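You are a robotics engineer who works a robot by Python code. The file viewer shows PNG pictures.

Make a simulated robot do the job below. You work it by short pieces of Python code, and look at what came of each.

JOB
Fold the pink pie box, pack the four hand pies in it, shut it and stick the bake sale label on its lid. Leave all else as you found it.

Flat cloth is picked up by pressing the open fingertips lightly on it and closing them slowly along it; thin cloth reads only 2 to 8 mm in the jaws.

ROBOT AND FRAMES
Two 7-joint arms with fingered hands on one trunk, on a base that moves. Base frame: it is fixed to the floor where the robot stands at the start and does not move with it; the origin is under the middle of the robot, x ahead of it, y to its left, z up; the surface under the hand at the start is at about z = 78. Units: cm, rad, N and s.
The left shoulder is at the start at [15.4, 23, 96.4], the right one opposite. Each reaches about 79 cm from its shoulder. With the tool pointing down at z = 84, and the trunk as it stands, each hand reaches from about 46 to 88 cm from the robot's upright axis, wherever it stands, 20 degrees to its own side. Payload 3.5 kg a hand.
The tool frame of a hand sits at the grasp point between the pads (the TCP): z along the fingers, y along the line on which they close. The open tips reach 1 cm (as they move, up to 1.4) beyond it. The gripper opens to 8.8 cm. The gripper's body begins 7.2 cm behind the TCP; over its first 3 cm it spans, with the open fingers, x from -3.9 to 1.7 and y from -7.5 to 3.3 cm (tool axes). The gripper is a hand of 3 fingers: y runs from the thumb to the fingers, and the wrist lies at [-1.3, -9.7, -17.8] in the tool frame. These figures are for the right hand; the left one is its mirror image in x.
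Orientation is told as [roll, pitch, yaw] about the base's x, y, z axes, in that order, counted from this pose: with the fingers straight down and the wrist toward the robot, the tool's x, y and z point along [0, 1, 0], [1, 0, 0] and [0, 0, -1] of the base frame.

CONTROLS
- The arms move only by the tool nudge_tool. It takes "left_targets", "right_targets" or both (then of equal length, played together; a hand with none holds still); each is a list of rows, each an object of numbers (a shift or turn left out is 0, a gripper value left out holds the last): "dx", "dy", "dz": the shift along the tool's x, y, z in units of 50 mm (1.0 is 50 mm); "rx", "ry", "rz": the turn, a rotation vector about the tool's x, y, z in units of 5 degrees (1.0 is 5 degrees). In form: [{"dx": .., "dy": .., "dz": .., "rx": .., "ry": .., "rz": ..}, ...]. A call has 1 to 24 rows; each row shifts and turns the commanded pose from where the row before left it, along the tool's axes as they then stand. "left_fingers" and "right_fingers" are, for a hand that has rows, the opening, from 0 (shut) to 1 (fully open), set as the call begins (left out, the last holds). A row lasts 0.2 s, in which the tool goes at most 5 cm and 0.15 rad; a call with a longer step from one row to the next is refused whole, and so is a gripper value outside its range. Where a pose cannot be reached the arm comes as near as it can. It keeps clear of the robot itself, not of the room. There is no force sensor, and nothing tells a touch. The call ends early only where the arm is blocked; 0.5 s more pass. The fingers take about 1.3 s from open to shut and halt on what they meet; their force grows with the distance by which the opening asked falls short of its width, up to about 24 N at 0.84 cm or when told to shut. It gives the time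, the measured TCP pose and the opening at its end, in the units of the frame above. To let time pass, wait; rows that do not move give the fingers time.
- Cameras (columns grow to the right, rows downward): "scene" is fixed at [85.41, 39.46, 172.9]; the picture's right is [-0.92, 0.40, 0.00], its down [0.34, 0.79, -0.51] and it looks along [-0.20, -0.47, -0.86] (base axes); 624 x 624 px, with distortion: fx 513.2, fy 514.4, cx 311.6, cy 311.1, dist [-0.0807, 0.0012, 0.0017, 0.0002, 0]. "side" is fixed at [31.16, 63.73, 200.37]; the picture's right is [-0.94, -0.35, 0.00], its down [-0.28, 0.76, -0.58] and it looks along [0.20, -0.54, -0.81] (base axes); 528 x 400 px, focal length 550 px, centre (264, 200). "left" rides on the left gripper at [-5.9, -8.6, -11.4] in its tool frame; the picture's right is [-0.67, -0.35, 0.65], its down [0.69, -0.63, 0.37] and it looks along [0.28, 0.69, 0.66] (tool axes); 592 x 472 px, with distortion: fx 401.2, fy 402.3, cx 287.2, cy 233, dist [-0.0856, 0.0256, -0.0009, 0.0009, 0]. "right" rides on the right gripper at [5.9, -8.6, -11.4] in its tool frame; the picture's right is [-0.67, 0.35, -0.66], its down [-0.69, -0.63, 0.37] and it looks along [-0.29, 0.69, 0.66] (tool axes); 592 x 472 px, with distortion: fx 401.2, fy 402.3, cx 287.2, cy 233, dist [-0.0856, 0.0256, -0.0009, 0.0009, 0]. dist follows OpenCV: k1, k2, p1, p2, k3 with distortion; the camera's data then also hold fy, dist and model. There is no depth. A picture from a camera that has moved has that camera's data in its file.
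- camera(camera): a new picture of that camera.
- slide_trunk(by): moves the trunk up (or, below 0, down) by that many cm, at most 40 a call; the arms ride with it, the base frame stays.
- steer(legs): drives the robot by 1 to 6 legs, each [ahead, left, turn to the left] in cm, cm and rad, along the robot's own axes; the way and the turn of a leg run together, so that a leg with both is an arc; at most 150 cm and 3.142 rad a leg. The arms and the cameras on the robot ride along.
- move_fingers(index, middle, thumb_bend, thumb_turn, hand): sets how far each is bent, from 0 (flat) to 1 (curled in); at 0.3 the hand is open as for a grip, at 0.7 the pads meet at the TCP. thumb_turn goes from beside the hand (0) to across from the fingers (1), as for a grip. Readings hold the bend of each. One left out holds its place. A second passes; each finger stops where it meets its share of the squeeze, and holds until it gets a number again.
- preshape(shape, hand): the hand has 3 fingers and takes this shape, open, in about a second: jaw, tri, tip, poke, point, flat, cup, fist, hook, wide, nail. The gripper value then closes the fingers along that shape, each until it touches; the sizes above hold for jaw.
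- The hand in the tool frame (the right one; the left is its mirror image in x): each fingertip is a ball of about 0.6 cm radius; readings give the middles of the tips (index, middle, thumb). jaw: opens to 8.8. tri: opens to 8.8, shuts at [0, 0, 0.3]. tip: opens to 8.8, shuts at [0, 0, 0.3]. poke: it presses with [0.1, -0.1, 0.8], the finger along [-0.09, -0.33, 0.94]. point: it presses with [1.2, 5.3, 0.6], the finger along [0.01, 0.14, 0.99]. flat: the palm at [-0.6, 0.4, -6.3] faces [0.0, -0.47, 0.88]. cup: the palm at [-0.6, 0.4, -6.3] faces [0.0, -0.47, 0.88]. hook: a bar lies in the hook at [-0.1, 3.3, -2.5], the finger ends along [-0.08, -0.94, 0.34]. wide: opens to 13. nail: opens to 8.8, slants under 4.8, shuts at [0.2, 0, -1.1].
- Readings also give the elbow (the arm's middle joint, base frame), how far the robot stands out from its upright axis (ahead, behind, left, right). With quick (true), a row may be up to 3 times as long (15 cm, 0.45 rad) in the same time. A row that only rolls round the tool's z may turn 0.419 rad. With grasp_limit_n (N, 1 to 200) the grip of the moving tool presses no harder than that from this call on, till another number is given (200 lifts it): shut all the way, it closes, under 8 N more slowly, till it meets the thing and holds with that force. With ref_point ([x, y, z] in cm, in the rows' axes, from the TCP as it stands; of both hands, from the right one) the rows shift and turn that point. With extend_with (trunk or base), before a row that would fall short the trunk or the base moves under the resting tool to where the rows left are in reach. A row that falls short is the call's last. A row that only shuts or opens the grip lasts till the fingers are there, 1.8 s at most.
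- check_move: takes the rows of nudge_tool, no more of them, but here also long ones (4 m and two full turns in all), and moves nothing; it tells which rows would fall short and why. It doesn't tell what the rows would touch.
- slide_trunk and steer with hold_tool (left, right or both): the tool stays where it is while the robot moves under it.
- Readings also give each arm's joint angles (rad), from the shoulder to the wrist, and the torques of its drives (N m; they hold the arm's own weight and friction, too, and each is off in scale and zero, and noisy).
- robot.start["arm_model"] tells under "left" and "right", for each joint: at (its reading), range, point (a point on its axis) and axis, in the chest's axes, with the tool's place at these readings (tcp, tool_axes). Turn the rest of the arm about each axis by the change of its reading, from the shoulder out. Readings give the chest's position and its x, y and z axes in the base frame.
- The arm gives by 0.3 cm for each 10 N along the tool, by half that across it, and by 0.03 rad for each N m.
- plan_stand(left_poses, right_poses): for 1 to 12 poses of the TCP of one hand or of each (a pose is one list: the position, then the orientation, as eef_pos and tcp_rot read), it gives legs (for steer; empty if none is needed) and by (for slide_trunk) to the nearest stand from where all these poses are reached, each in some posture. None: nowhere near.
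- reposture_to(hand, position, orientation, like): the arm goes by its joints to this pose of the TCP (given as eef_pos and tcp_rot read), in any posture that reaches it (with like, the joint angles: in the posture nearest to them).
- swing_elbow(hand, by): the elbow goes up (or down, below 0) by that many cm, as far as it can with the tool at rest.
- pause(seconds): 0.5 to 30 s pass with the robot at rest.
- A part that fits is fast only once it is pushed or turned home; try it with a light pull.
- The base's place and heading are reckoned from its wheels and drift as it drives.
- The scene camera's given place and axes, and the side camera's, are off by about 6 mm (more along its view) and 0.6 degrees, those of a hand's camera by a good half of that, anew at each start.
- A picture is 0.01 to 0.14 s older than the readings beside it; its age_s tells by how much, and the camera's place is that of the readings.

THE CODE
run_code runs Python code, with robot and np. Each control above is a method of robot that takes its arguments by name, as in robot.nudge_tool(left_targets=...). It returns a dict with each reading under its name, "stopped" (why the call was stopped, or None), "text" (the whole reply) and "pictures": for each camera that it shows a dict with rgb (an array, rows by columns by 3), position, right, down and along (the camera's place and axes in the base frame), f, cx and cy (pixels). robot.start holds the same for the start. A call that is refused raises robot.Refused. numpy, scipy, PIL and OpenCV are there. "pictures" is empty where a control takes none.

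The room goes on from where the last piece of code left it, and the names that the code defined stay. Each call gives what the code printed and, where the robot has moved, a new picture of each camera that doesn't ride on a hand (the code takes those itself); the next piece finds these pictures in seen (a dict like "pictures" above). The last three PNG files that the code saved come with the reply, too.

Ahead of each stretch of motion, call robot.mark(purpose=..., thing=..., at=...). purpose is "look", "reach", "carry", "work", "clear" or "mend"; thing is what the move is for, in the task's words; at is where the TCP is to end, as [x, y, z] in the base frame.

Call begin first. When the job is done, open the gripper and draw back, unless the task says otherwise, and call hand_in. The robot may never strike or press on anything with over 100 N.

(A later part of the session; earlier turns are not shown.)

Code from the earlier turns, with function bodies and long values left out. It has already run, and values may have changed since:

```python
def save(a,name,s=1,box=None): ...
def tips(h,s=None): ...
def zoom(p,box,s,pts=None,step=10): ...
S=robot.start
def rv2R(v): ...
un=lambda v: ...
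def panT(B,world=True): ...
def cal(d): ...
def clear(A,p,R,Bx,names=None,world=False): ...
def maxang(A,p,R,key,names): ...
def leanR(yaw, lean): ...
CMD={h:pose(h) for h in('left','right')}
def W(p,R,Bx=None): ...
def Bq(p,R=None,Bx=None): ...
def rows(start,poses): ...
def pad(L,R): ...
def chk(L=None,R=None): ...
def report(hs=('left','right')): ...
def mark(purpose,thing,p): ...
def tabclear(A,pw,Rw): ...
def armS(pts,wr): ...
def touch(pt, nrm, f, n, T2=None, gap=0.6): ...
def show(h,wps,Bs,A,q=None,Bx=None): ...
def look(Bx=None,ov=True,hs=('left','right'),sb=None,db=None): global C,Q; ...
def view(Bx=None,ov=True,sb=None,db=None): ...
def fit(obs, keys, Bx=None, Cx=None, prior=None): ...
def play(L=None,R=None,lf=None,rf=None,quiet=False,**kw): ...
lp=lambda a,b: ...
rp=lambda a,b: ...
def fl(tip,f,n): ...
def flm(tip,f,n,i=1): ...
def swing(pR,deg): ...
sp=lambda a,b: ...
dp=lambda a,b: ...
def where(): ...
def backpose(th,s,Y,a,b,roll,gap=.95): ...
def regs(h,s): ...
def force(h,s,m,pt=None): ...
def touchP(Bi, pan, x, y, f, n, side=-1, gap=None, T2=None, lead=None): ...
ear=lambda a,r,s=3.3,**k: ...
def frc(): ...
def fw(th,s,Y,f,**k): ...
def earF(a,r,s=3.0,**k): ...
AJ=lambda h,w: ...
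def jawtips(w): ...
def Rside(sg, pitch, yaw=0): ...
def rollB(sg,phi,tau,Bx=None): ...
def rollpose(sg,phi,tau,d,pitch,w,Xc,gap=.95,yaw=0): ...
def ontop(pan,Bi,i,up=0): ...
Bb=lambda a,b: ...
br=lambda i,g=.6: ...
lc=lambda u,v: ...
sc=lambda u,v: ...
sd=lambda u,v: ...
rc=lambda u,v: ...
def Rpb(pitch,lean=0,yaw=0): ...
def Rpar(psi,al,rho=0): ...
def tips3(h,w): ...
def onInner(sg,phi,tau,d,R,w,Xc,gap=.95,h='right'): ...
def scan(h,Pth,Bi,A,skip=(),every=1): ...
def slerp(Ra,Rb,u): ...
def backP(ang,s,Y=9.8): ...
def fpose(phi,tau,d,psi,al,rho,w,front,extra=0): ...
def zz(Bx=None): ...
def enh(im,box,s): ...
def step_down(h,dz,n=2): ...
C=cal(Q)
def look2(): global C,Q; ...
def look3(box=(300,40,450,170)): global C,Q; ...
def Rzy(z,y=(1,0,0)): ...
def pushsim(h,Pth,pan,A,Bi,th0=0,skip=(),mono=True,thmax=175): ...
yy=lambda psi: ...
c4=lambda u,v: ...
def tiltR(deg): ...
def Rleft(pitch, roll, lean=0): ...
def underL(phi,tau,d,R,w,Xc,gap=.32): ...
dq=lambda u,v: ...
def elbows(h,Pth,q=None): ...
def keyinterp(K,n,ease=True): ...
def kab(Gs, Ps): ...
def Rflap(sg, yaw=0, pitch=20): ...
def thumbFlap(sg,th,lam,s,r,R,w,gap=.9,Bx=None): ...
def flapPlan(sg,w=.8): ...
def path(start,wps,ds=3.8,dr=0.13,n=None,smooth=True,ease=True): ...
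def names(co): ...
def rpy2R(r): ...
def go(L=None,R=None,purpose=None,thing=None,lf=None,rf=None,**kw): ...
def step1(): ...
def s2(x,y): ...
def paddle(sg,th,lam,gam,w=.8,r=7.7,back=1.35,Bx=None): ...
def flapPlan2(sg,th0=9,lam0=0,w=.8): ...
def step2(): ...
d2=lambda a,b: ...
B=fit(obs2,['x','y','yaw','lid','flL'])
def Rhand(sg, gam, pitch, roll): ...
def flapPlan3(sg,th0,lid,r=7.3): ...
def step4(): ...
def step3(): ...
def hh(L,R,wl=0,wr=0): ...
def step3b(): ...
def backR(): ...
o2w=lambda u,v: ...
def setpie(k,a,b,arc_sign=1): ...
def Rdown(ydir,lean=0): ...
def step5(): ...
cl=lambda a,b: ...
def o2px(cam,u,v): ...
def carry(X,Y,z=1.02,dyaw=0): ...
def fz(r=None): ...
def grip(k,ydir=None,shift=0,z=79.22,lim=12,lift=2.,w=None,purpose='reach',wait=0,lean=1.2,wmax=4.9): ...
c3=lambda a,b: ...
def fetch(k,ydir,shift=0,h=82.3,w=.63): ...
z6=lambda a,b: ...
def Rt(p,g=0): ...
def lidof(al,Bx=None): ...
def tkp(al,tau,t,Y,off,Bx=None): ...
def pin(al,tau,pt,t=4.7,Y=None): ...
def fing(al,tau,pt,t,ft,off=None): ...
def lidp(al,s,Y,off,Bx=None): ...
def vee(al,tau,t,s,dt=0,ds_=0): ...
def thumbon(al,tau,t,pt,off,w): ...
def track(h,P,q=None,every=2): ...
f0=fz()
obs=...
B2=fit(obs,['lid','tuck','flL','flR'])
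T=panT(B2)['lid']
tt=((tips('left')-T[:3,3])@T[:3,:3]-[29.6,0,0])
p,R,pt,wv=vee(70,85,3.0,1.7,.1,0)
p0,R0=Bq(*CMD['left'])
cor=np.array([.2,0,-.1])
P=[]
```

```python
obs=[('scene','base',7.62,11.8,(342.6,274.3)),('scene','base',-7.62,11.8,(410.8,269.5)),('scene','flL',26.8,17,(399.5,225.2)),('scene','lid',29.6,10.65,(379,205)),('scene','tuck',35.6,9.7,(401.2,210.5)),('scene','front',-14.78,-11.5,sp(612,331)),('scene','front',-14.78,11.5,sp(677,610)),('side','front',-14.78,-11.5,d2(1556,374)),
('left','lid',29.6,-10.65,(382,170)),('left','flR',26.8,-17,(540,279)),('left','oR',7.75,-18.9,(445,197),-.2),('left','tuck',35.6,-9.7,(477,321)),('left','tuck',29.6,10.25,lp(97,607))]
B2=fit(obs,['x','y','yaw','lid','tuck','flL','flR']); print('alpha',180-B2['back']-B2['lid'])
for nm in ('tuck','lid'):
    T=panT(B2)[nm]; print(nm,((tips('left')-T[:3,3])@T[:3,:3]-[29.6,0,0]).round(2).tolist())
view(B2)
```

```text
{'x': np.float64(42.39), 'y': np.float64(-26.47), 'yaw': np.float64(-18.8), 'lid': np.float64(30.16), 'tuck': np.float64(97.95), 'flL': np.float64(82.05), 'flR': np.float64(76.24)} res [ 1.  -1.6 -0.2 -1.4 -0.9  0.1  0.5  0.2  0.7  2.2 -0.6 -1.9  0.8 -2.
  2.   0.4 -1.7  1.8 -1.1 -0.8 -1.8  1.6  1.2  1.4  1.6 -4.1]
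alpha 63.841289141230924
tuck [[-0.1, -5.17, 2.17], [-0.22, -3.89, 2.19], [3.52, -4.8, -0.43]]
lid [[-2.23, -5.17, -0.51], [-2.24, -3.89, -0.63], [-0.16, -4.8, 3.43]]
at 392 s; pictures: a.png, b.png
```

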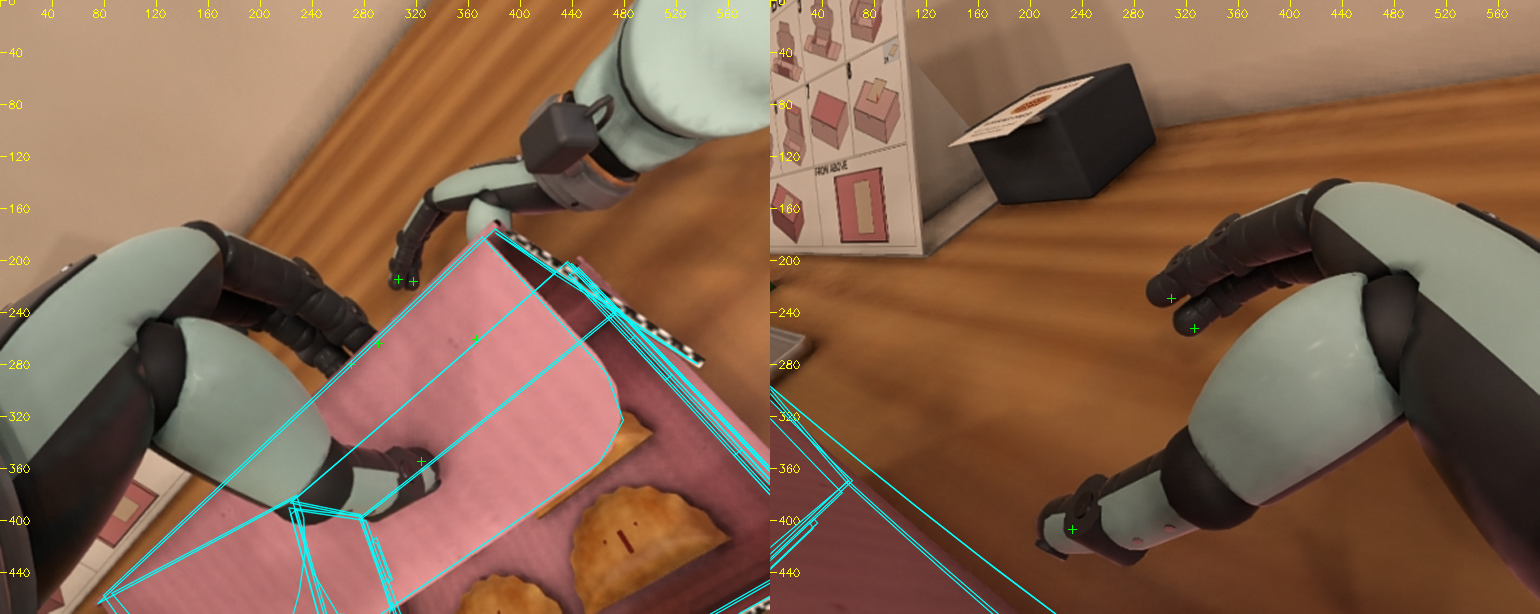

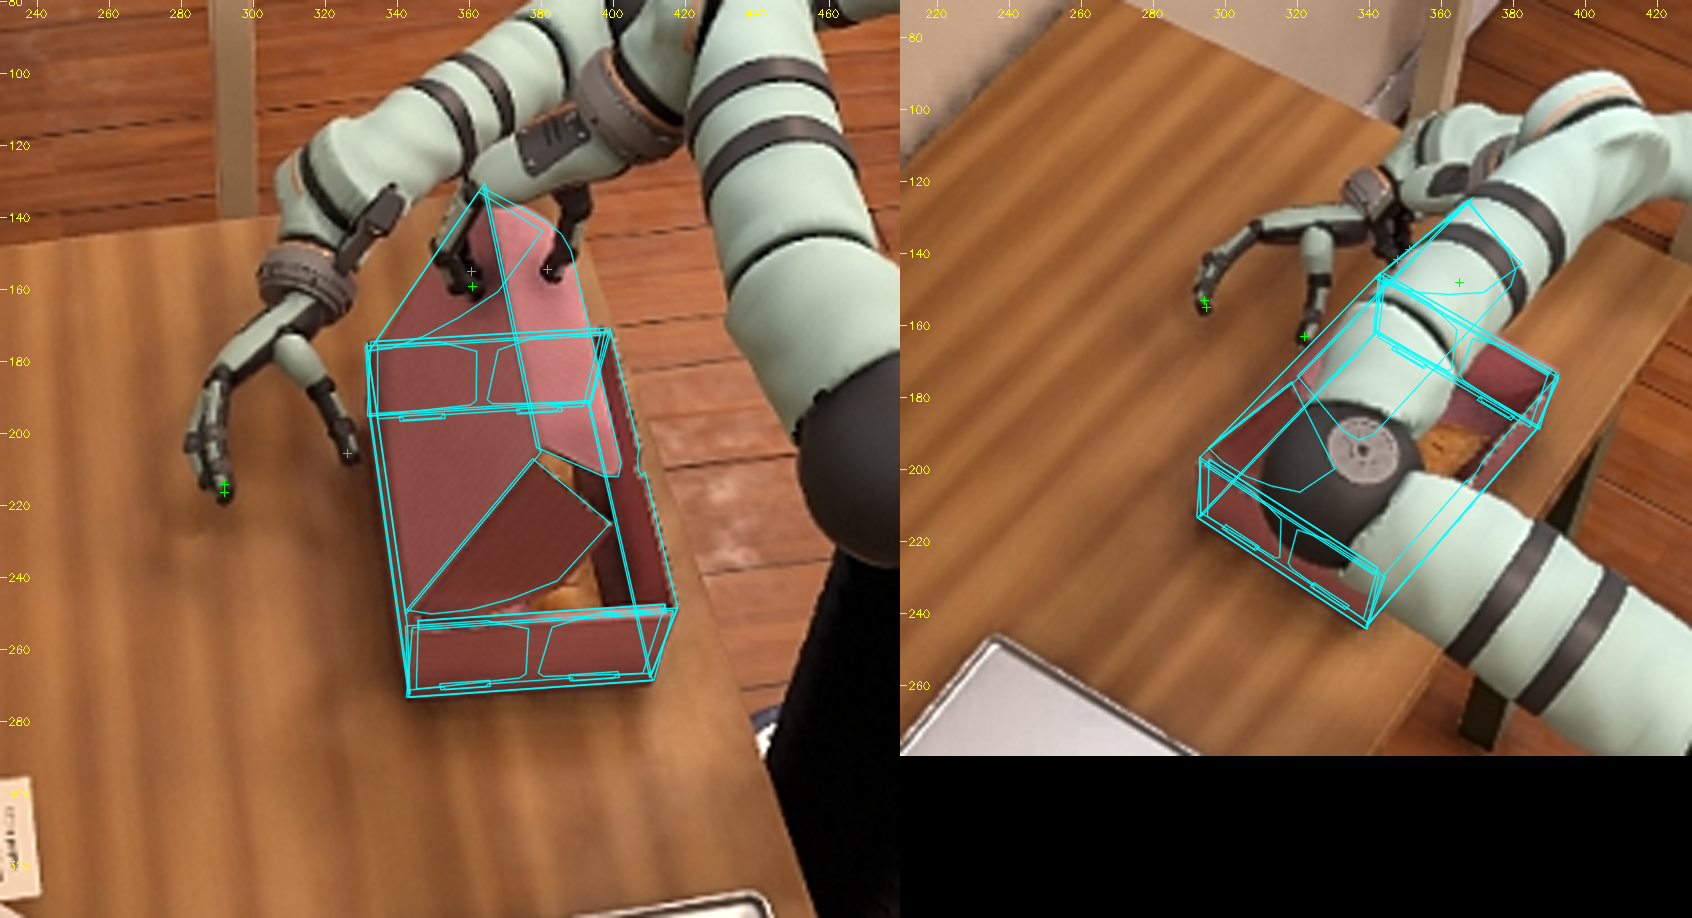

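```python
B.update(B2)
def H0(Bx=None):
    T=panT(Bx or B,False)['lid']; return (T@[14.7,0,-.1,1])[:3]
def swing(P,dal):
    # rotate a world pose about the lid hinge; dal>0 opens the lid
    p,R=Bq(*P); M=rv2R(np.array([0,np.radians(dal),0])); h=H0(); return W(h+M@(p-h),M@R)
Lu=swing(CMD['left'],5); print(Bq(CMD['left'][0]).round(2),Bq(Lu[0]).round(2))
Bi=dict(B,lid=lidof(67),tuck=95)
thR=np.array(S['right_fingertips'])[2]; print(thR)
pr,Rr=Bq(*CMD['right']); th0=pr+Rr@thR; print(th0)
Rq=Rflap(-1,4,25)
def rth(x,R): return W(np.array(x,float)-R@thR,R)
wl=[rth(th0+[.4,-4,.6],Rr),rth([10.4,-13.3,7.],slerp(Rr,Rq,.6)),rth([6.,-14.8,10.8],Rq),rth([.4,-14.2,12.3],Rq),rth([0,-12.6,12.3],Rq)]
R1=path(CMD['right'],wl,ds=3.2)+[rth([0,-11.9,12.3],Rq),rth([0,-11.35,12.3],Rq)]
scan('right',R1,Bi,AJ('right',.8))
L1=[swing(CMD['left'],d_) for d_ in (1.5,3.5,5)]
print(hh(L1,R1,.36,.8))
T=panT(Bi,False)['flR']; print('thumb in flap frame',((np.array([0,-11.35,12.3])-T[:3,3])@T[:3,:3]).round(2))
```

```text
[ 0.56 -4.94 18.61] [ 1.6  -4.94 19.23]
[ 0.08 -4.2   0.23]
[ 9.84286388 -4.19566594  4.25982608]
0 [14.2 -5.2  4.5] [('back', (1.49, 35)), ('lid', (2.3, 31))] tab 3.16 ik 0.0 [ 1.   0.7 -0.7  1.4  2.  -0.7  0.5]
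1 [14.4 -8.1  5. ] [('back', (1.71, 35)), ('lid', (2.23, 33))] tab 3.73 ik 0.0 [ 0.9  0.8 -0.6  1.4  2.1 -0.8  0.5]
2 [ 14.8 -11.    5.8] [('back', (1.99, 35)), ('eBR', (1.99, 35))] tab 4.53 ik 0.0 [ 0.9  0.8 -0.5  1.4  2.1 -0.8  0.6]
3 [ 14.2 -13.1   7.4] [('back', (2.21, 35)), ('eBR', (2.24, 35))] tab 6.14 ik 0.0 [ 0.9  0.9 -0.5  1.5  2.  -0.7  0.7]
4 [ 12.2 -14.    9.5] [('oR', (2.87, 35)), ('sR', (2.93, 35))] tab 8.14 ik 0.0 [ 0.8  1.  -0.5  1.7  1.9 -0.6  0.8]
5 [  9.8 -14.9  11. ] [('flR', (3.38, 35)), ('lid', (3.73, 35))] tab 9.68 ik 0.0 [ 0.8  1.1 -0.5  1.8  1.8 -0.6  1. ]
6 [  7.  -15.1  11.8] [('flR', (3.04, 35)), ('lid', (4.77, 35))] tab 10.53 ik 0.0 [ 0.7  1.2 -0.5  1.9  1.7 -0.5  1.1]
7 [  4.5 -13.9  12.3] [('flR', (1.37, 35)), ('lid', (2.92, 11))] tab 11.01 ik 0.0 [ 0.7  1.2 -0.4  2.   1.6 -0.5  1.2]
8 [  4.2 -12.5  12.3] [('flR', (0.03, 35)), ('lid', (1.88, 23))] tab 11.01 ik 0.0 [ 0.7  1.2 -0.5  2.1  1.5 -0.6  1.3]
9 [  4.2 -11.8  12.3] [('flR', (-0.65, 35)), ('lid', (1.47, 23))] tab 11.01 ik 0.0 [ 0.7  1.1 -0.5  2.1  1.4 -0.6  1.4]
10 [  4.2 -11.3  12.3] [('flR', (-0.74, 34)), ('lid', (1.28, 23))] tab 11.01 ik 0.0 [ 0.7  1.1 -0.5  2.1  1.4 -0.6  1.4]
[9.2, 11.6, 13.7, 14.2, 12.4, 11.3, 10.9, 9.8, 8.7, 8.3, 8.0]
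thumb in flap frame [ 22.78 -16.05   0.5 ]
at 392 s; pictures: none, as the robot has not moved
```

```python
r=go(L1,R1,'mend','right side flap of the lid',mh='right',quiet=True); report(); print(f0-fz()); frc()
B.update(lid=lidof(67),tuck=95,flR=90); look(B)
save(np.hstack([zoom(C['left'],(360,130,592,350),4,step=20),zoom(C['scene'],(325,192,413,280),10,step=10)]),'c.png')
```

```text
EXTRA {"left joints allow a turn about the tool's z of": [2.269, -1.047], "right joints allow a turn about the tool's z of": [2.094, -0.175]}
left tcp(box) [ 1.25 -4.68 19.34] err [-0.35  0.26  0.11] rot [-0.1 -0.  -0. ] w 3.26 bend [0.56, 0.55, 0.55, 1.0] 
   tips [[3.35, -5.13, 18.73], [3.37, -3.73, 18.69], [-1.03, -4.72, 19.42]] 
   q [1.972, 0.578, -1.19, 1.71, 1.932, -2.018, 2.169] tau [17.66, 4.53, 6.83, -1.04, -0.02, -0.15, -0.01] elbow [-11.  25.  35.]
right tcp(box) [  4.17 -11.24  12.46] err [-0.03  0.06  0.14] rot [-0.   0.2 -0. ] w 7.32 bend [0.38, 0.38, 0.36, 0.98] 
   tips [[8.27, -10.51, 12.78], [8.24, -10.99, 11.45], [0.07, -11.17, 12.43]] 
   q [0.833, 1.274, -0.675, 2.098, 1.283, -0.41, 1.548] tau [9.26, 7.8, 5.71, 1.82, 0.0, 0.5, -0.06] elbow [-22. -51.  20.]
3.5729185940383683
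F right (box axes) [-1.7 -1.1  0.5] F left [-3.5  1.5  5.7]
at 395 s; pictures: scene, side, a.png, b.png, c.png
```

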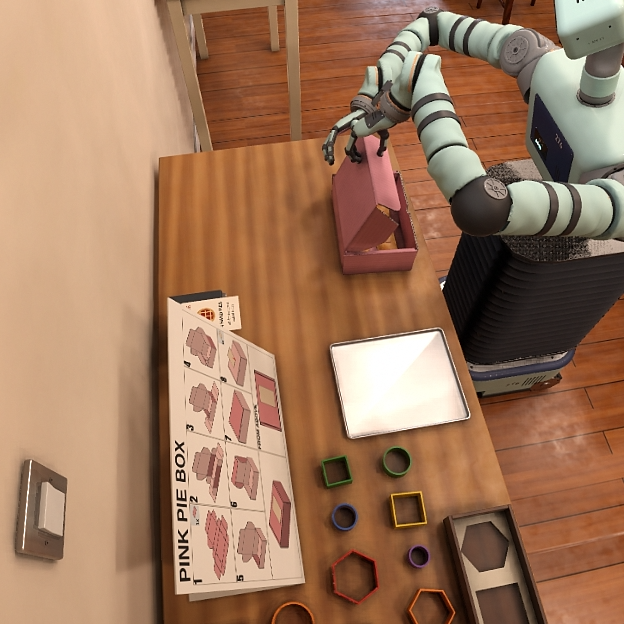

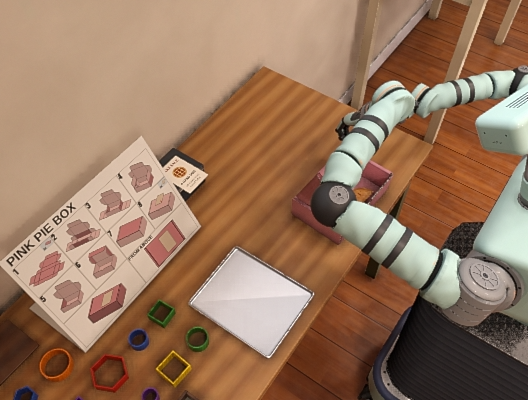

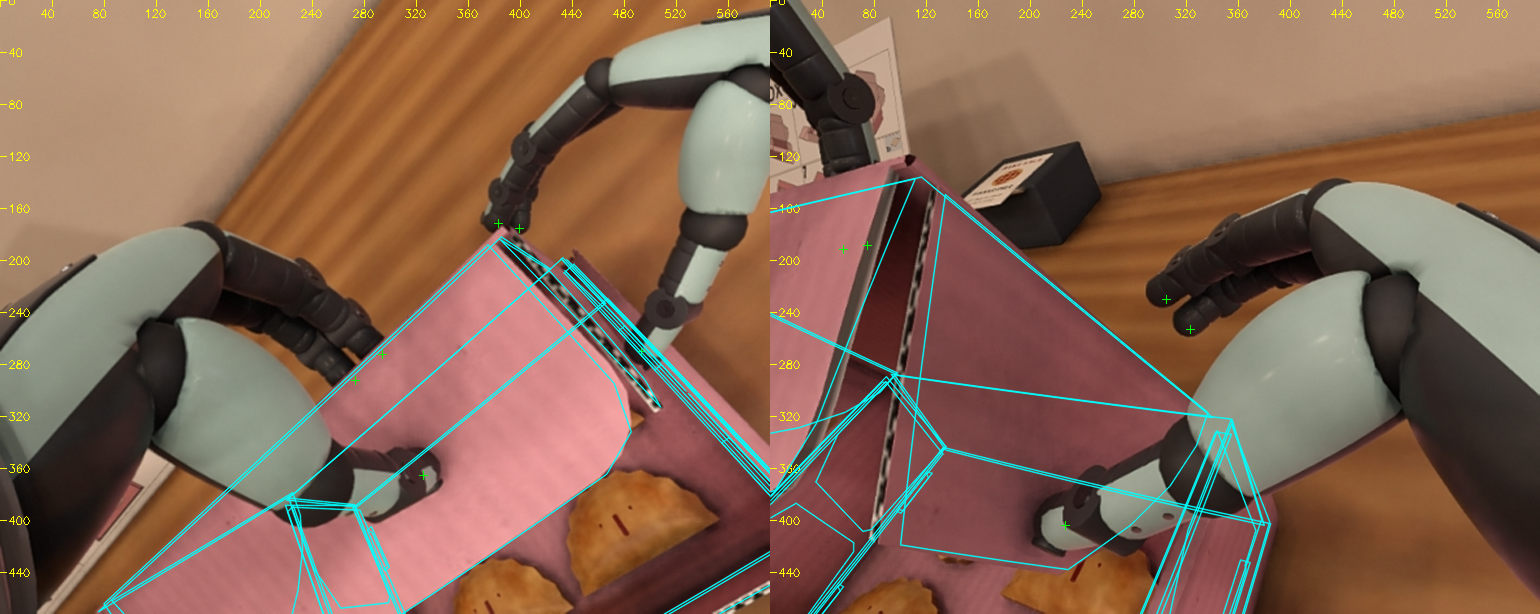

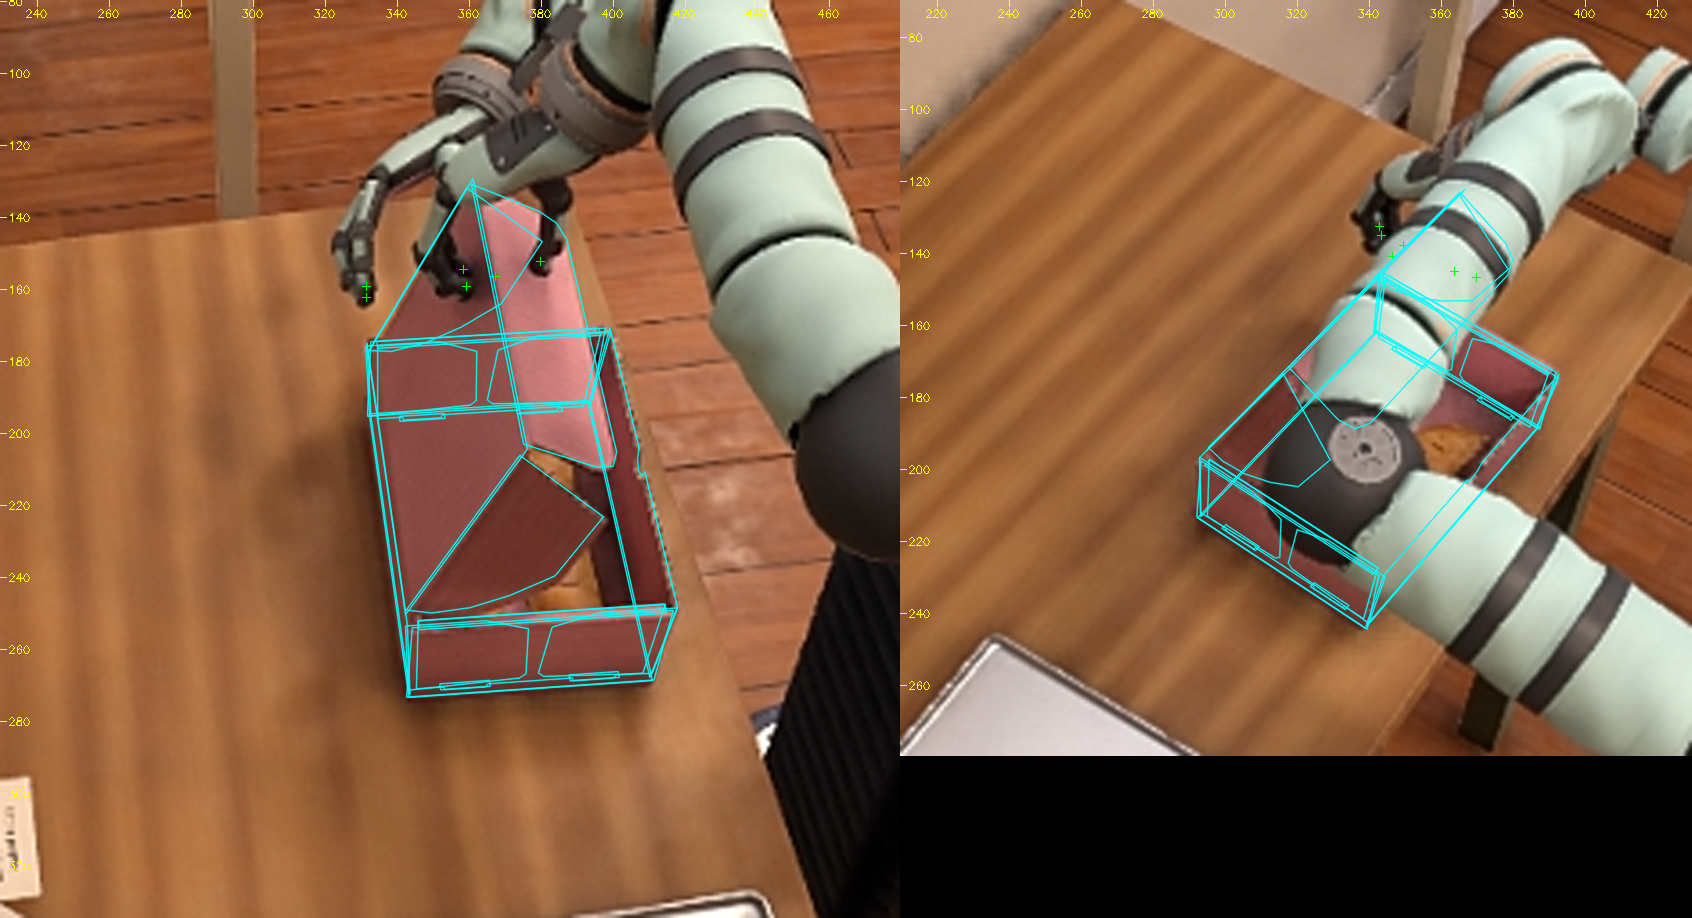

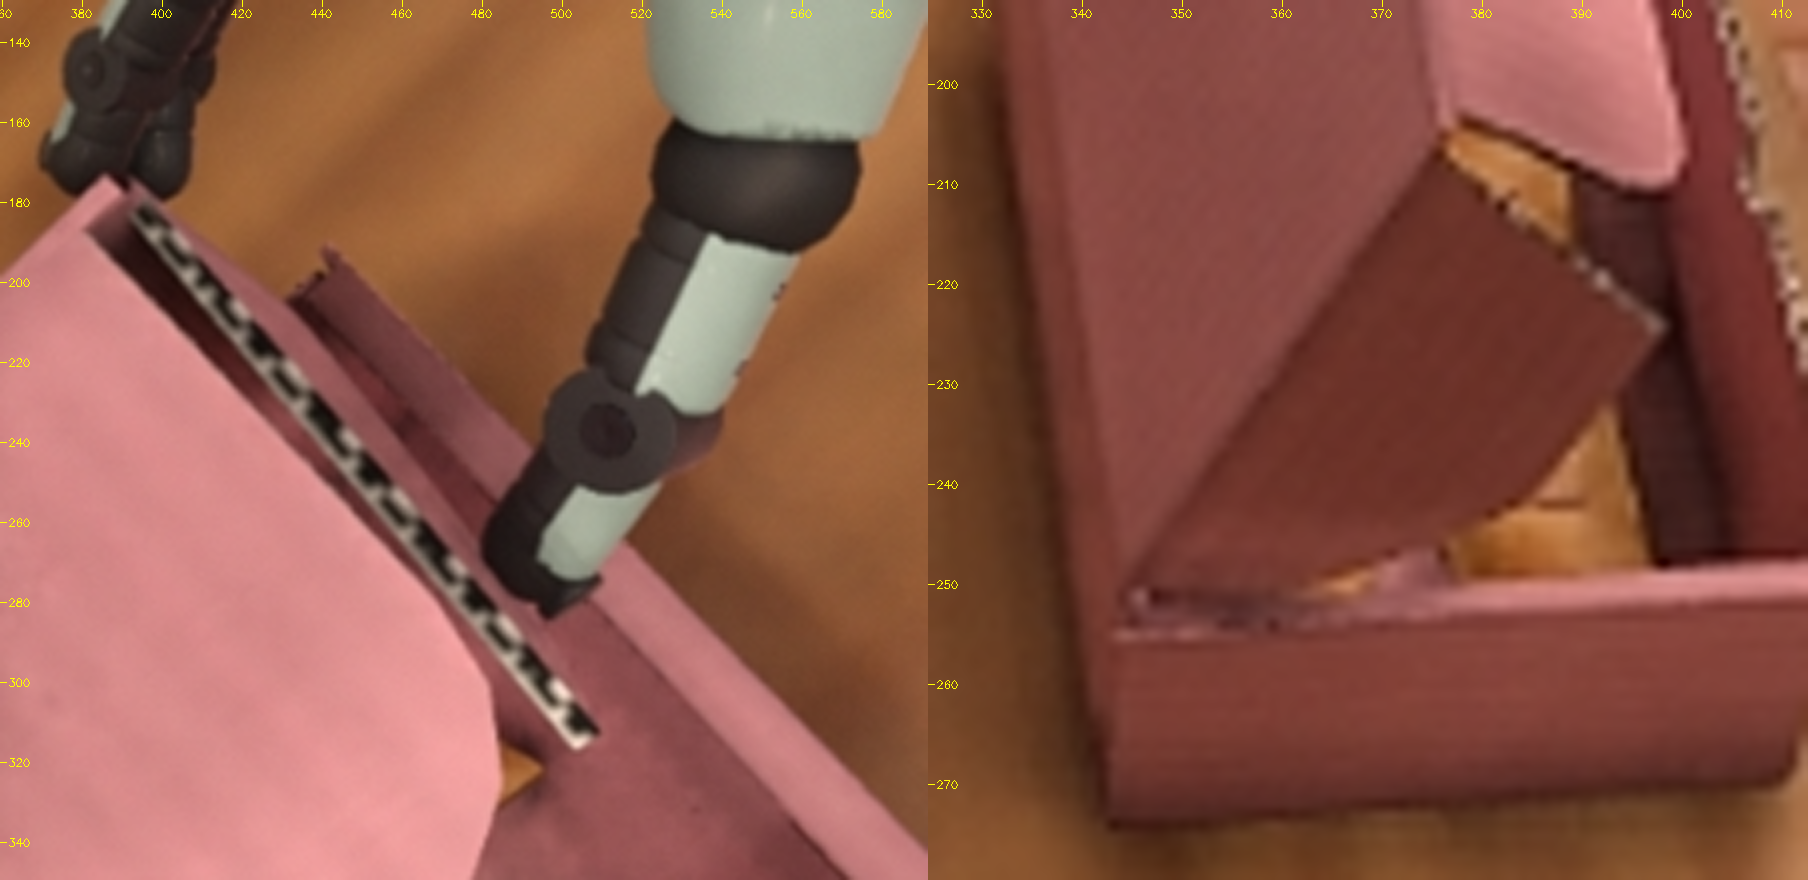

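```python
f1=fz()
Lq=[swing(CMD['left'],d_) for d_ in (-2,-4,-6)]
r=go(Lq,None,'work','lid of the pie box',quiet=True); report(('left',)); print(f1-fz()); frc()
B.update(lid=lidof(60.5),tuck=95,flR=90); look(B)
save(np.hstack([zoom(C['left'],(360,130,592,350),4,step=20),zoom(C['scene'],(325,192,413,280),10,step=10)]),'c.png')
```

```text
EXTRA {"left joints allow a turn about the tool's z of": [2.443, -1.047]}
left tcp(box) [ 0.3  -4.59 18.91] err [-0.05  0.35  0.43] rot [ 0.  -0.2 -0.1] w 3.2 bend [0.54, 0.54, 0.57, 1.0] 
   tips [[2.64, -4.95, 18.49], [2.61, -3.61, 18.57], [-1.81, -4.69, 18.67]] 
   q [1.983, 0.595, -1.229, 1.838, 1.843, -2.019, 2.285] tau [14.41, 1.22, 4.81, 0.43, 0.98, 0.51, -0.03] elbow [-11.  25.  35.]
6.665243407224986
F right (box axes) [-2.1 -1.5  0.7] F left [-6.3  0.2 -1. ]
at 396 s; pictures: scene, side, a.png, b.png, c.png
```

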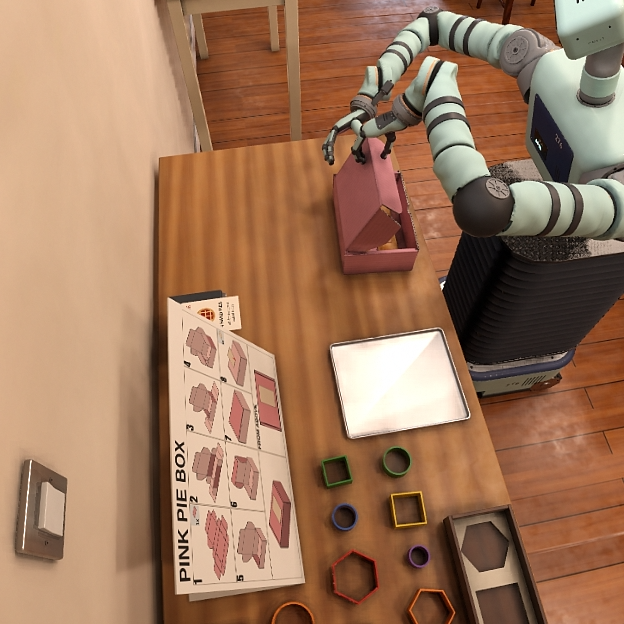

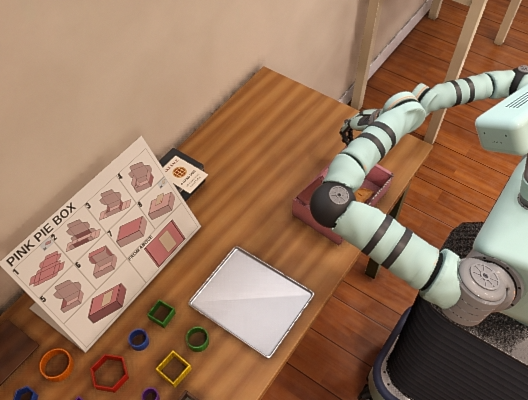

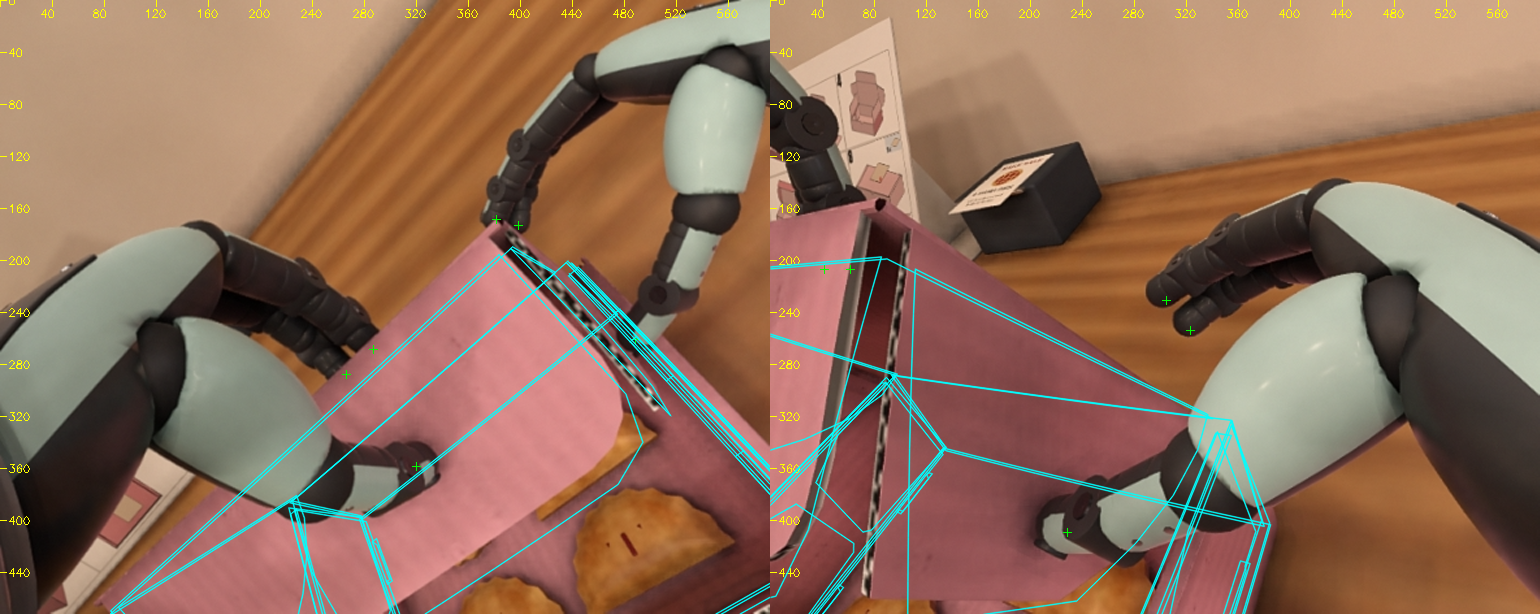

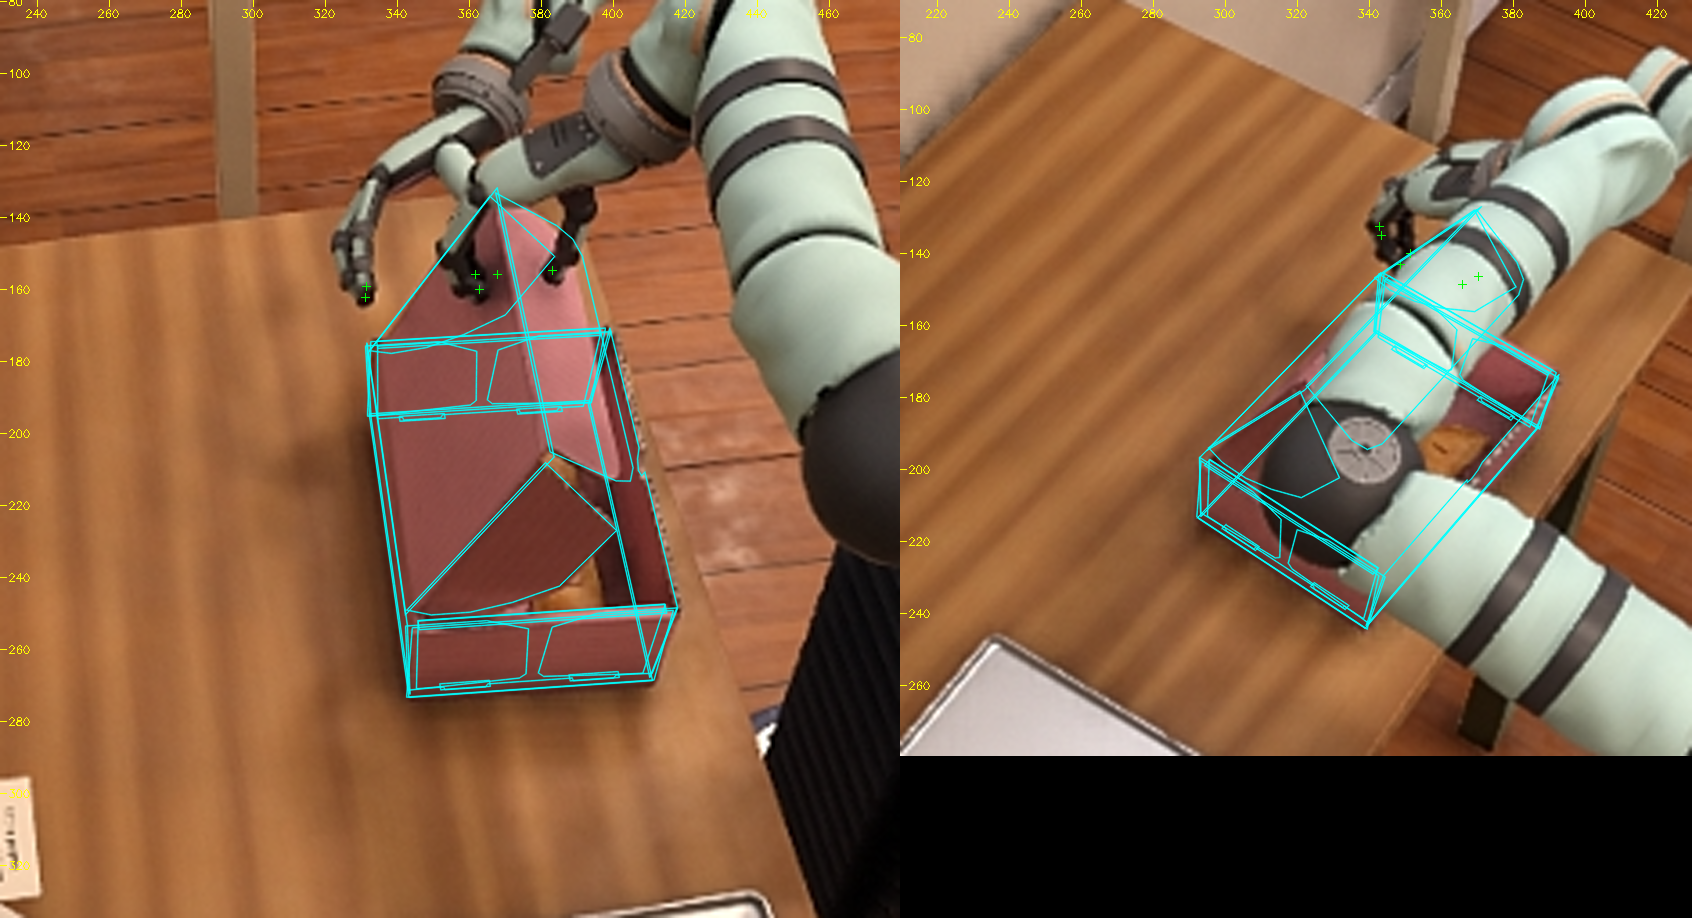

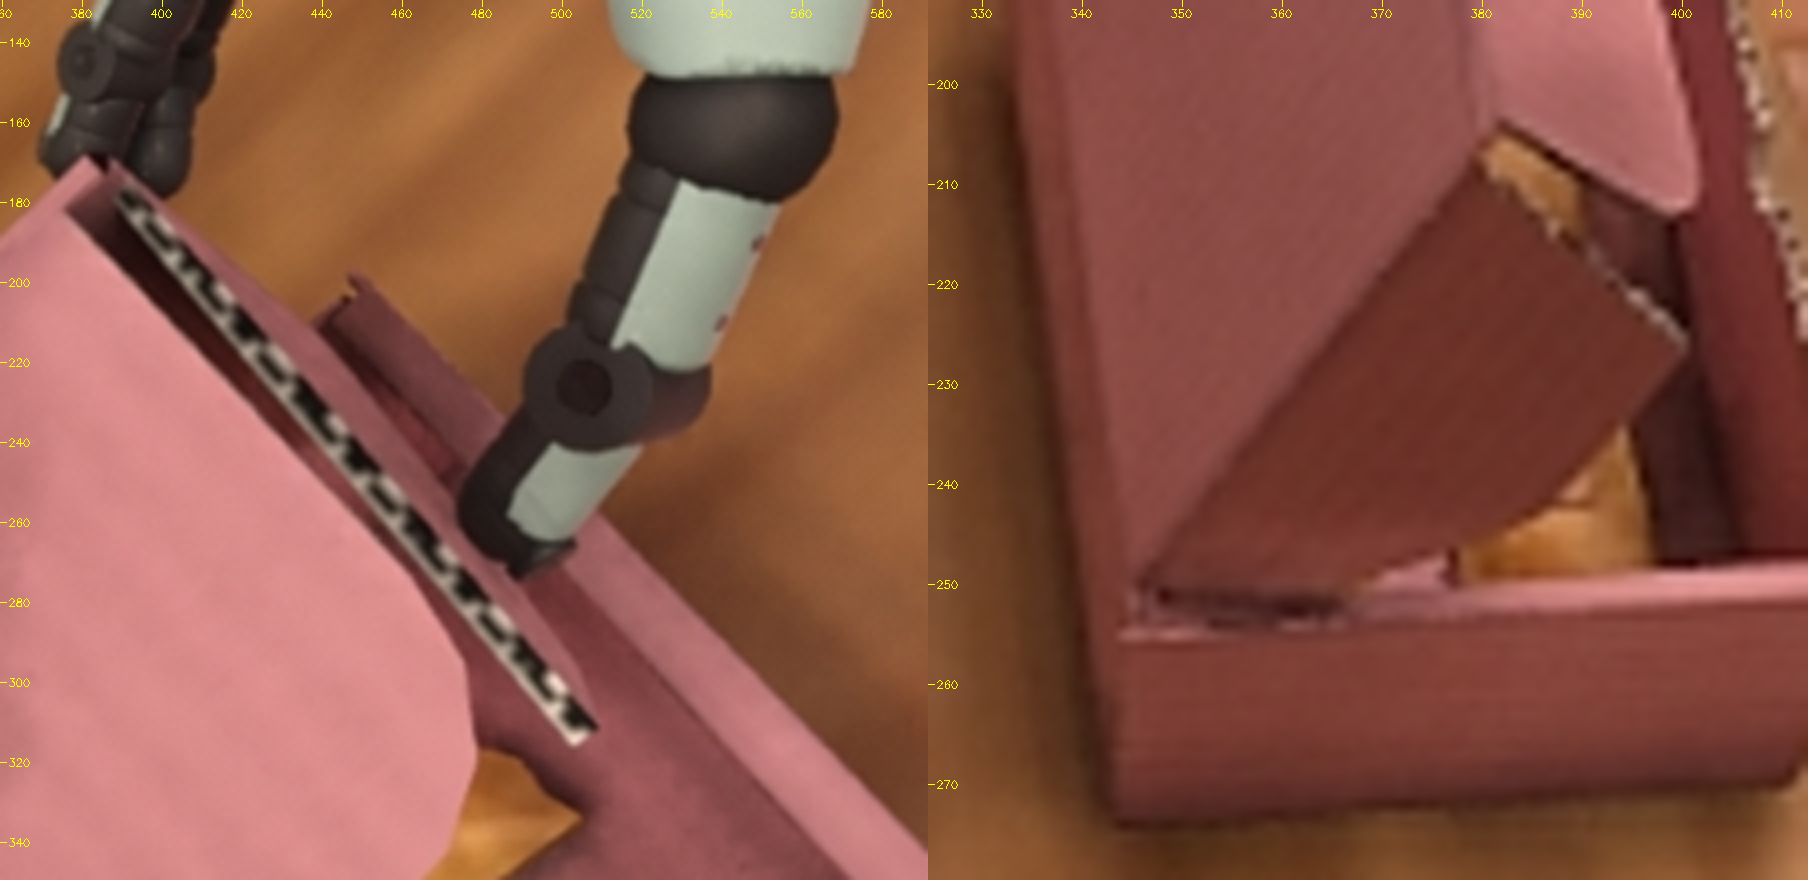

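```python
obs=[('scene','base',7.62,11.8,(343.2,274.0)),('scene','base',-7.62,11.8,(411.2,269.3)),('scene','flL',26.8,17,(400.2,225.6)),('scene','lid',29.6,10.65,(379.8,205)),('scene','tuck',35.6,9.7,(401.0,211)),('scene','front',-14.78,-11.5,sp(616,331)),('scene','front',-14.78,11.5,sp(679,609)),('side','front',-14.78,-11.5,d2(1558,375)),
('left','lid',29.6,-10.65,(383,169)),('left','flR',26.8,-17,(506,313)),('left','oR',7.75,-18.9,(448,198),-.2),('left','tuck',35.6,-9.7,(479,316)),('left','tuck',29.6,10.25,lp(99,606)),('right','lid',29.6,-10.65,rp(881,203)),('right','flR',26.8,-17,rp(866,596))]
B2=fit(obs,['x','y','yaw','lid','tuck','flL','flR']); al=180-B2['back']-B2['lid']; print('alpha',al)
B.update(B2)
for nm in ('tuck','lid'):
    T=panT(B)[nm]; print(nm,((tips('left')-T[:3,3])@T[:3,:3]-[29.6,0,0]).round(2).tolist())
T=panT(B)['lid']; print('right in lid frame',((tips('right')-T[:3,3])@T[:3,:3]-[14.7,0,0]).round(2).tolist())
def lidfr(u,Y,v,al):
    T=panT(dict(B,lid=lidof(al)),False)['lid']; return (T@[14.7+u,Y,-v,1])[:3]
def corner(sg,al,ut,d,uf,m,tw=0,Yt=11.3,vf=.75):
    a=lidfr(ut,sg*Yt,-d,al); b=lidfr(uf,sg*(10.65-m),vf,al); y=un(b-a); D=np.linalg.norm(b-a)
    u_=un(lidfr(1,0,0,al)-lidfr(0,0,0,al)); z=np.cross(u_,y); z=un(z)*np.sign(-sg*z[1])
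    z=rv2R(y*np.radians(tw))@z; R=np.c_[np.cross(y,z),y,z]; w=(D-1.3)/8.65
    return (a+b)/2-z*.25,R,w
for tw in (-15,0,15):
    p,R,w=corner(-1,al,8.2,4.7,8.6,2.0,tw); print(tw,p.round(1),R[:,2].round(2),R[:,1].round(2),round(w,2))
    P=path(CMD['right'],[W(p,R)]); P+=[swing(P[-1],d_) for d_ in(-6,-12,-18)]; track('right',P,every=3)
```

```text
{'x': np.float64(42.0), 'y': np.float64(-26.36), 'yaw': np.float64(-19.39), 'lid': np.float64(29.13), 'tuck': np.float64(102.18), 'flL': np.float64(79.53), 'flR': np.float64(92.97)} res [ 2.2 -1.9  1.6 -0.7 -0.6  0.  -0.5 -1.  -0.4  2.4  1.6 -1.7  2.5 -1.2
  4.   2.1 -2.5  1.2 -1.8  1.7 -0.3  2.8 -0.3  3.4 -1.2 -4.8  4.5  3.9
  3.6 -0.6]
alpha 64.8746559324949
tuck [[0.15, -4.9, 2.26], [0.13, -3.56, 2.17], [3.58, -4.68, -0.58]]
lid [[-2.33, -4.9, -0.45], [-2.24, -3.56, -0.45], [-0.28, -4.68, 3.5]]
right in lid frame [[5.0, -10.4, -3.21], [3.8, -10.88, -2.62], [8.21, -11.27, 4.5]]
-15 [  2.7 -10.2  13.8] [-0.26  0.88 -0.41] [0.78 0.44 0.44] 0.55
   0 [  4.5 -11.1  12.5] e 0.0 [ 0.9  1.3 -0.7  2.1  1.4 -0.3  1.3] elbow [-21. -51.  20.]
   3 [  3.3 -10.5  13.4] e 0.0 [ 0.6  0.9 -0.3  1.9  2.1 -0.7  0.4] elbow [-23. -48.  10.]
   6 [  2.  -10.2  13.2] e 0.0 [ 0.6  0.7 -0.2  1.9  2.2 -1.   0.1] elbow [-24. -44.   5.]
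   8 [  0.9 -10.2  11.8] e 0.0 [ 0.5  0.6 -0.1  1.9  2.2 -1.  -0.1] elbow [-26. -41.   3.]
0 [  2.8 -10.2  13.7] [-0.4   0.9  -0.19] [0.78 0.44 0.44] 0.55
   0 [  4.5 -11.1  12.5] e 0.0 [ 0.8  1.3 -0.7  2.1  1.5 -0.3  1.3] elbow [-21. -51.  20.]
   3 [  3.6 -10.6  13.2] e 0.0 [ 0.6  0.8 -0.3  1.9  2.2 -0.8  0.4] elbow [-24. -46.   8.]
   6 [  2.8 -10.2  13.7] e 0.0 [ 0.6  0.5 -0.   1.7  2.4 -1.2  0.3] elbow [-23. -38.   3.]
   9 [  0.9 -10.2  11.7] e 0.0 [ 0.6  0.3  0.1  1.7  2.3 -1.5  0. ] elbow [-25. -34.  -0.]
15 [  2.8 -10.2  13.7] [-0.51  0.86  0.05] [0.78 0.44 0.44] 0.55
   0 [  4.6 -11.1  12.4] e 0.0 [ 0.8  1.3 -0.7  2.   1.5 -0.3  1.3] elbow [-22. -51.  19.]
   3 [  3.7 -10.7  13. ] e 0.0 [ 0.6  0.8 -0.2  1.8  2.2 -0.8  0.4] elbow [-24. -44.   6.]
   6 [  2.9 -10.3  13.6] e 0.0 [ 0.6  0.4  0.1  1.6  2.5 -1.4  0.3] elbow [-23. -34.   1.]
   9 [  1.5 -10.2  12.4] e 0.0 [ 0.7  0.2  0.3  1.5  2.5 -1.8  0.3] elbow [-23. -29.   0.]
   10 [  1.  -10.2  11.7] e 0.0 [ 0.7  0.1  0.3  1.5  2.5 -1.9  0.2] elbow [-23. -28.  -0.]
at 396 s; pictures: none, as the robot has not moved
```

```python
al=64.5
pR,RR,wR=corner(-1,al,8.3,4.6,8.6,2.0,-22,vf=.95); print(pR.round(1),RR[:,2].round(2),wR)
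R2=path(CMD['right'],[W(pR,RR)],n=5)
track('right',R2+[swing(R2[-1],d_) for d_ in(-6,-12,-18)],every=4)
scan('right',R2[-1:],B,AJ('right',wR))
p0,R0=Bq(*CMD['left'])
for tw in (25,40,55):
    pL,RL,wL=corner(1,al,9.5,4.3,9.8,2.0,tw,vf=.7); print(tw,pL.round(1),RL[:,2].round(2),RL[:,1].round(2),round(wL,2))
    out=-RL[:,2]
    wl=[(p0+[.1,0,2.2],R0),(p0+[.4,1.5,5.2],R0),(np.array([2,8,23.5]),slerp(R0,RL,.5)),(pL+[.6,4.6,3.6],RL),(pL+[.3,1.8,.3],RL),(pL,RL)]
    L2=path(CMD['left'],[W(*x) for x in wl],ds=3.2)
    track('left',L2+[swing(L2[-1],d_) for d_ in(-6,-12,-18)],every=4)
```

```text
[  2.8 -10.2  13.9] [-0.18  0.84 -0.5 ] 0.5615625124654363
   0 [  4.4 -11.1  12.6] e 0.0 [ 0.9  1.3 -0.7  2.1  1.4 -0.3  1.3] elbow [-21. -51.  20.]
   4 [  2.8 -10.2  13.9] e 0.0 [ 0.7  1.  -0.3  1.9  2.1 -0.7  0.2] elbow [-22. -47.  11.]
   7 [  0.9 -10.2  11.9] e 0.0 [ 0.5  0.8 -0.2  2.   2.  -0.8 -0.1] elbow [-26. -45.   5.]
0 [  2.8 -10.2  13.9] [('lid', (-0.07, 11)), ('flR', (0.26, 35))] tab 12.08 ik 0.0 [ 1.3  1.4 -1.3  2.   0.4  0.4  1.7]
25 [ 2.3 10.2 15. ] [-0.18 -0.81 -0.56] [ 0.77 -0.47  0.43] 0.5
   0 [ 0.9 -4.9 20.3] e 0.0 [ 2.   0.6 -1.2  1.8  1.9 -2.   2.2] elbow [-11.  24.  37.]
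   4 [ 1.7  2.8 23.6] e 0.0 [ 1.8  1.  -1.   2.   1.7 -1.6  1.8] elbow [-15.  37.  33.]
   8 [ 2.4 11.  22.7] e 0.0 [ 1.2  1.2 -0.5  2.   1.9 -1.   0.9] elbow [-24.  46.  24.]
   12 [ 2.8 13.9 16.9] e 0.0 [ 0.8  0.8 -0.1  1.7  2.3 -1.2  0.3] elbow [-26.  41.  10.]
   16 [ 0.7 10.2 13.6] e 0.0 [ 0.6  0.6 -0.1  1.9  2.1 -1.2  0.1] elbow [-28.  37.   4.]
   17 [ 0.1 10.2 12.8] e 0.0 [ 0.6  0.6 -0.   1.9  2.1 -1.2  0. ] elbow [-29.  36.   3.]
40 [ 2.2 10.1 15. ] [-0.02 -0.69 -0.72] [ 0.77 -0.47  0.43] 0.5
   0 [ 0.9 -4.9 20.4] e 0.0 [ 2.   0.6 -1.2  1.8  1.9 -2.   2.2] elbow [-11.  24.  37.]
   4 [ 1.8  4.4 23.6] e 0.0 [ 1.7  1.  -1.   2.1  1.7 -1.6  1.7] elbow [-16.  39.  32.]
   8 [ 2.7 13.5 21. ] e 0.0 [ 1.   1.2 -0.5  2.   1.9 -0.9  0.7] elbow [-26.  47.  22.]
   12 [ 2.2 10.1 15. ] e 0.0 [ 0.8  1.  -0.4  1.9  1.9 -0.9  0.4] elbow [-26.  44.  14.]
   15 [ 0.  10.1 12.8] e 0.0 [ 0.6  0.9 -0.2  2.1  1.8 -0.8  0. ] elbow [-31.  43.   8.]
55 [ 2.2 10.1 15.1] [ 0.14 -0.53 -0.84] [ 0.77 -0.47  0.43] 0.5
   0 [ 0.9 -4.9 20.4] e 0.0 [ 2.   0.6 -1.2  1.8  1.9 -2.   2.2] elbow [-11.  24.  37.]
   4 [ 1.8  5.  23.6] e 0.0 [ 1.8  1.  -1.   2.1  1.7 -1.6  1.8] elbow [-16.  38.  33.]
   8 [ 2.8 14.5 19.5] e 0.0 [ 1.1  1.3 -0.6  2.1  1.7 -0.8  0.6] elbow [-27.  48.  25.]
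   12 [ 1.4 10.1 14.4] e 0.0 [ 0.9  1.2 -0.5  2.2  1.3 -0.7  0.7] elbow [-27.  46.  18.]
   14 [-0.  10.1 12.8] e 0.0 [ 0.7  1.1 -0.4  2.3  1.  -0.6  0.6] elbow [-30.  46.  14.]
at 396 s; pictures: none, as the robot has not moved
```

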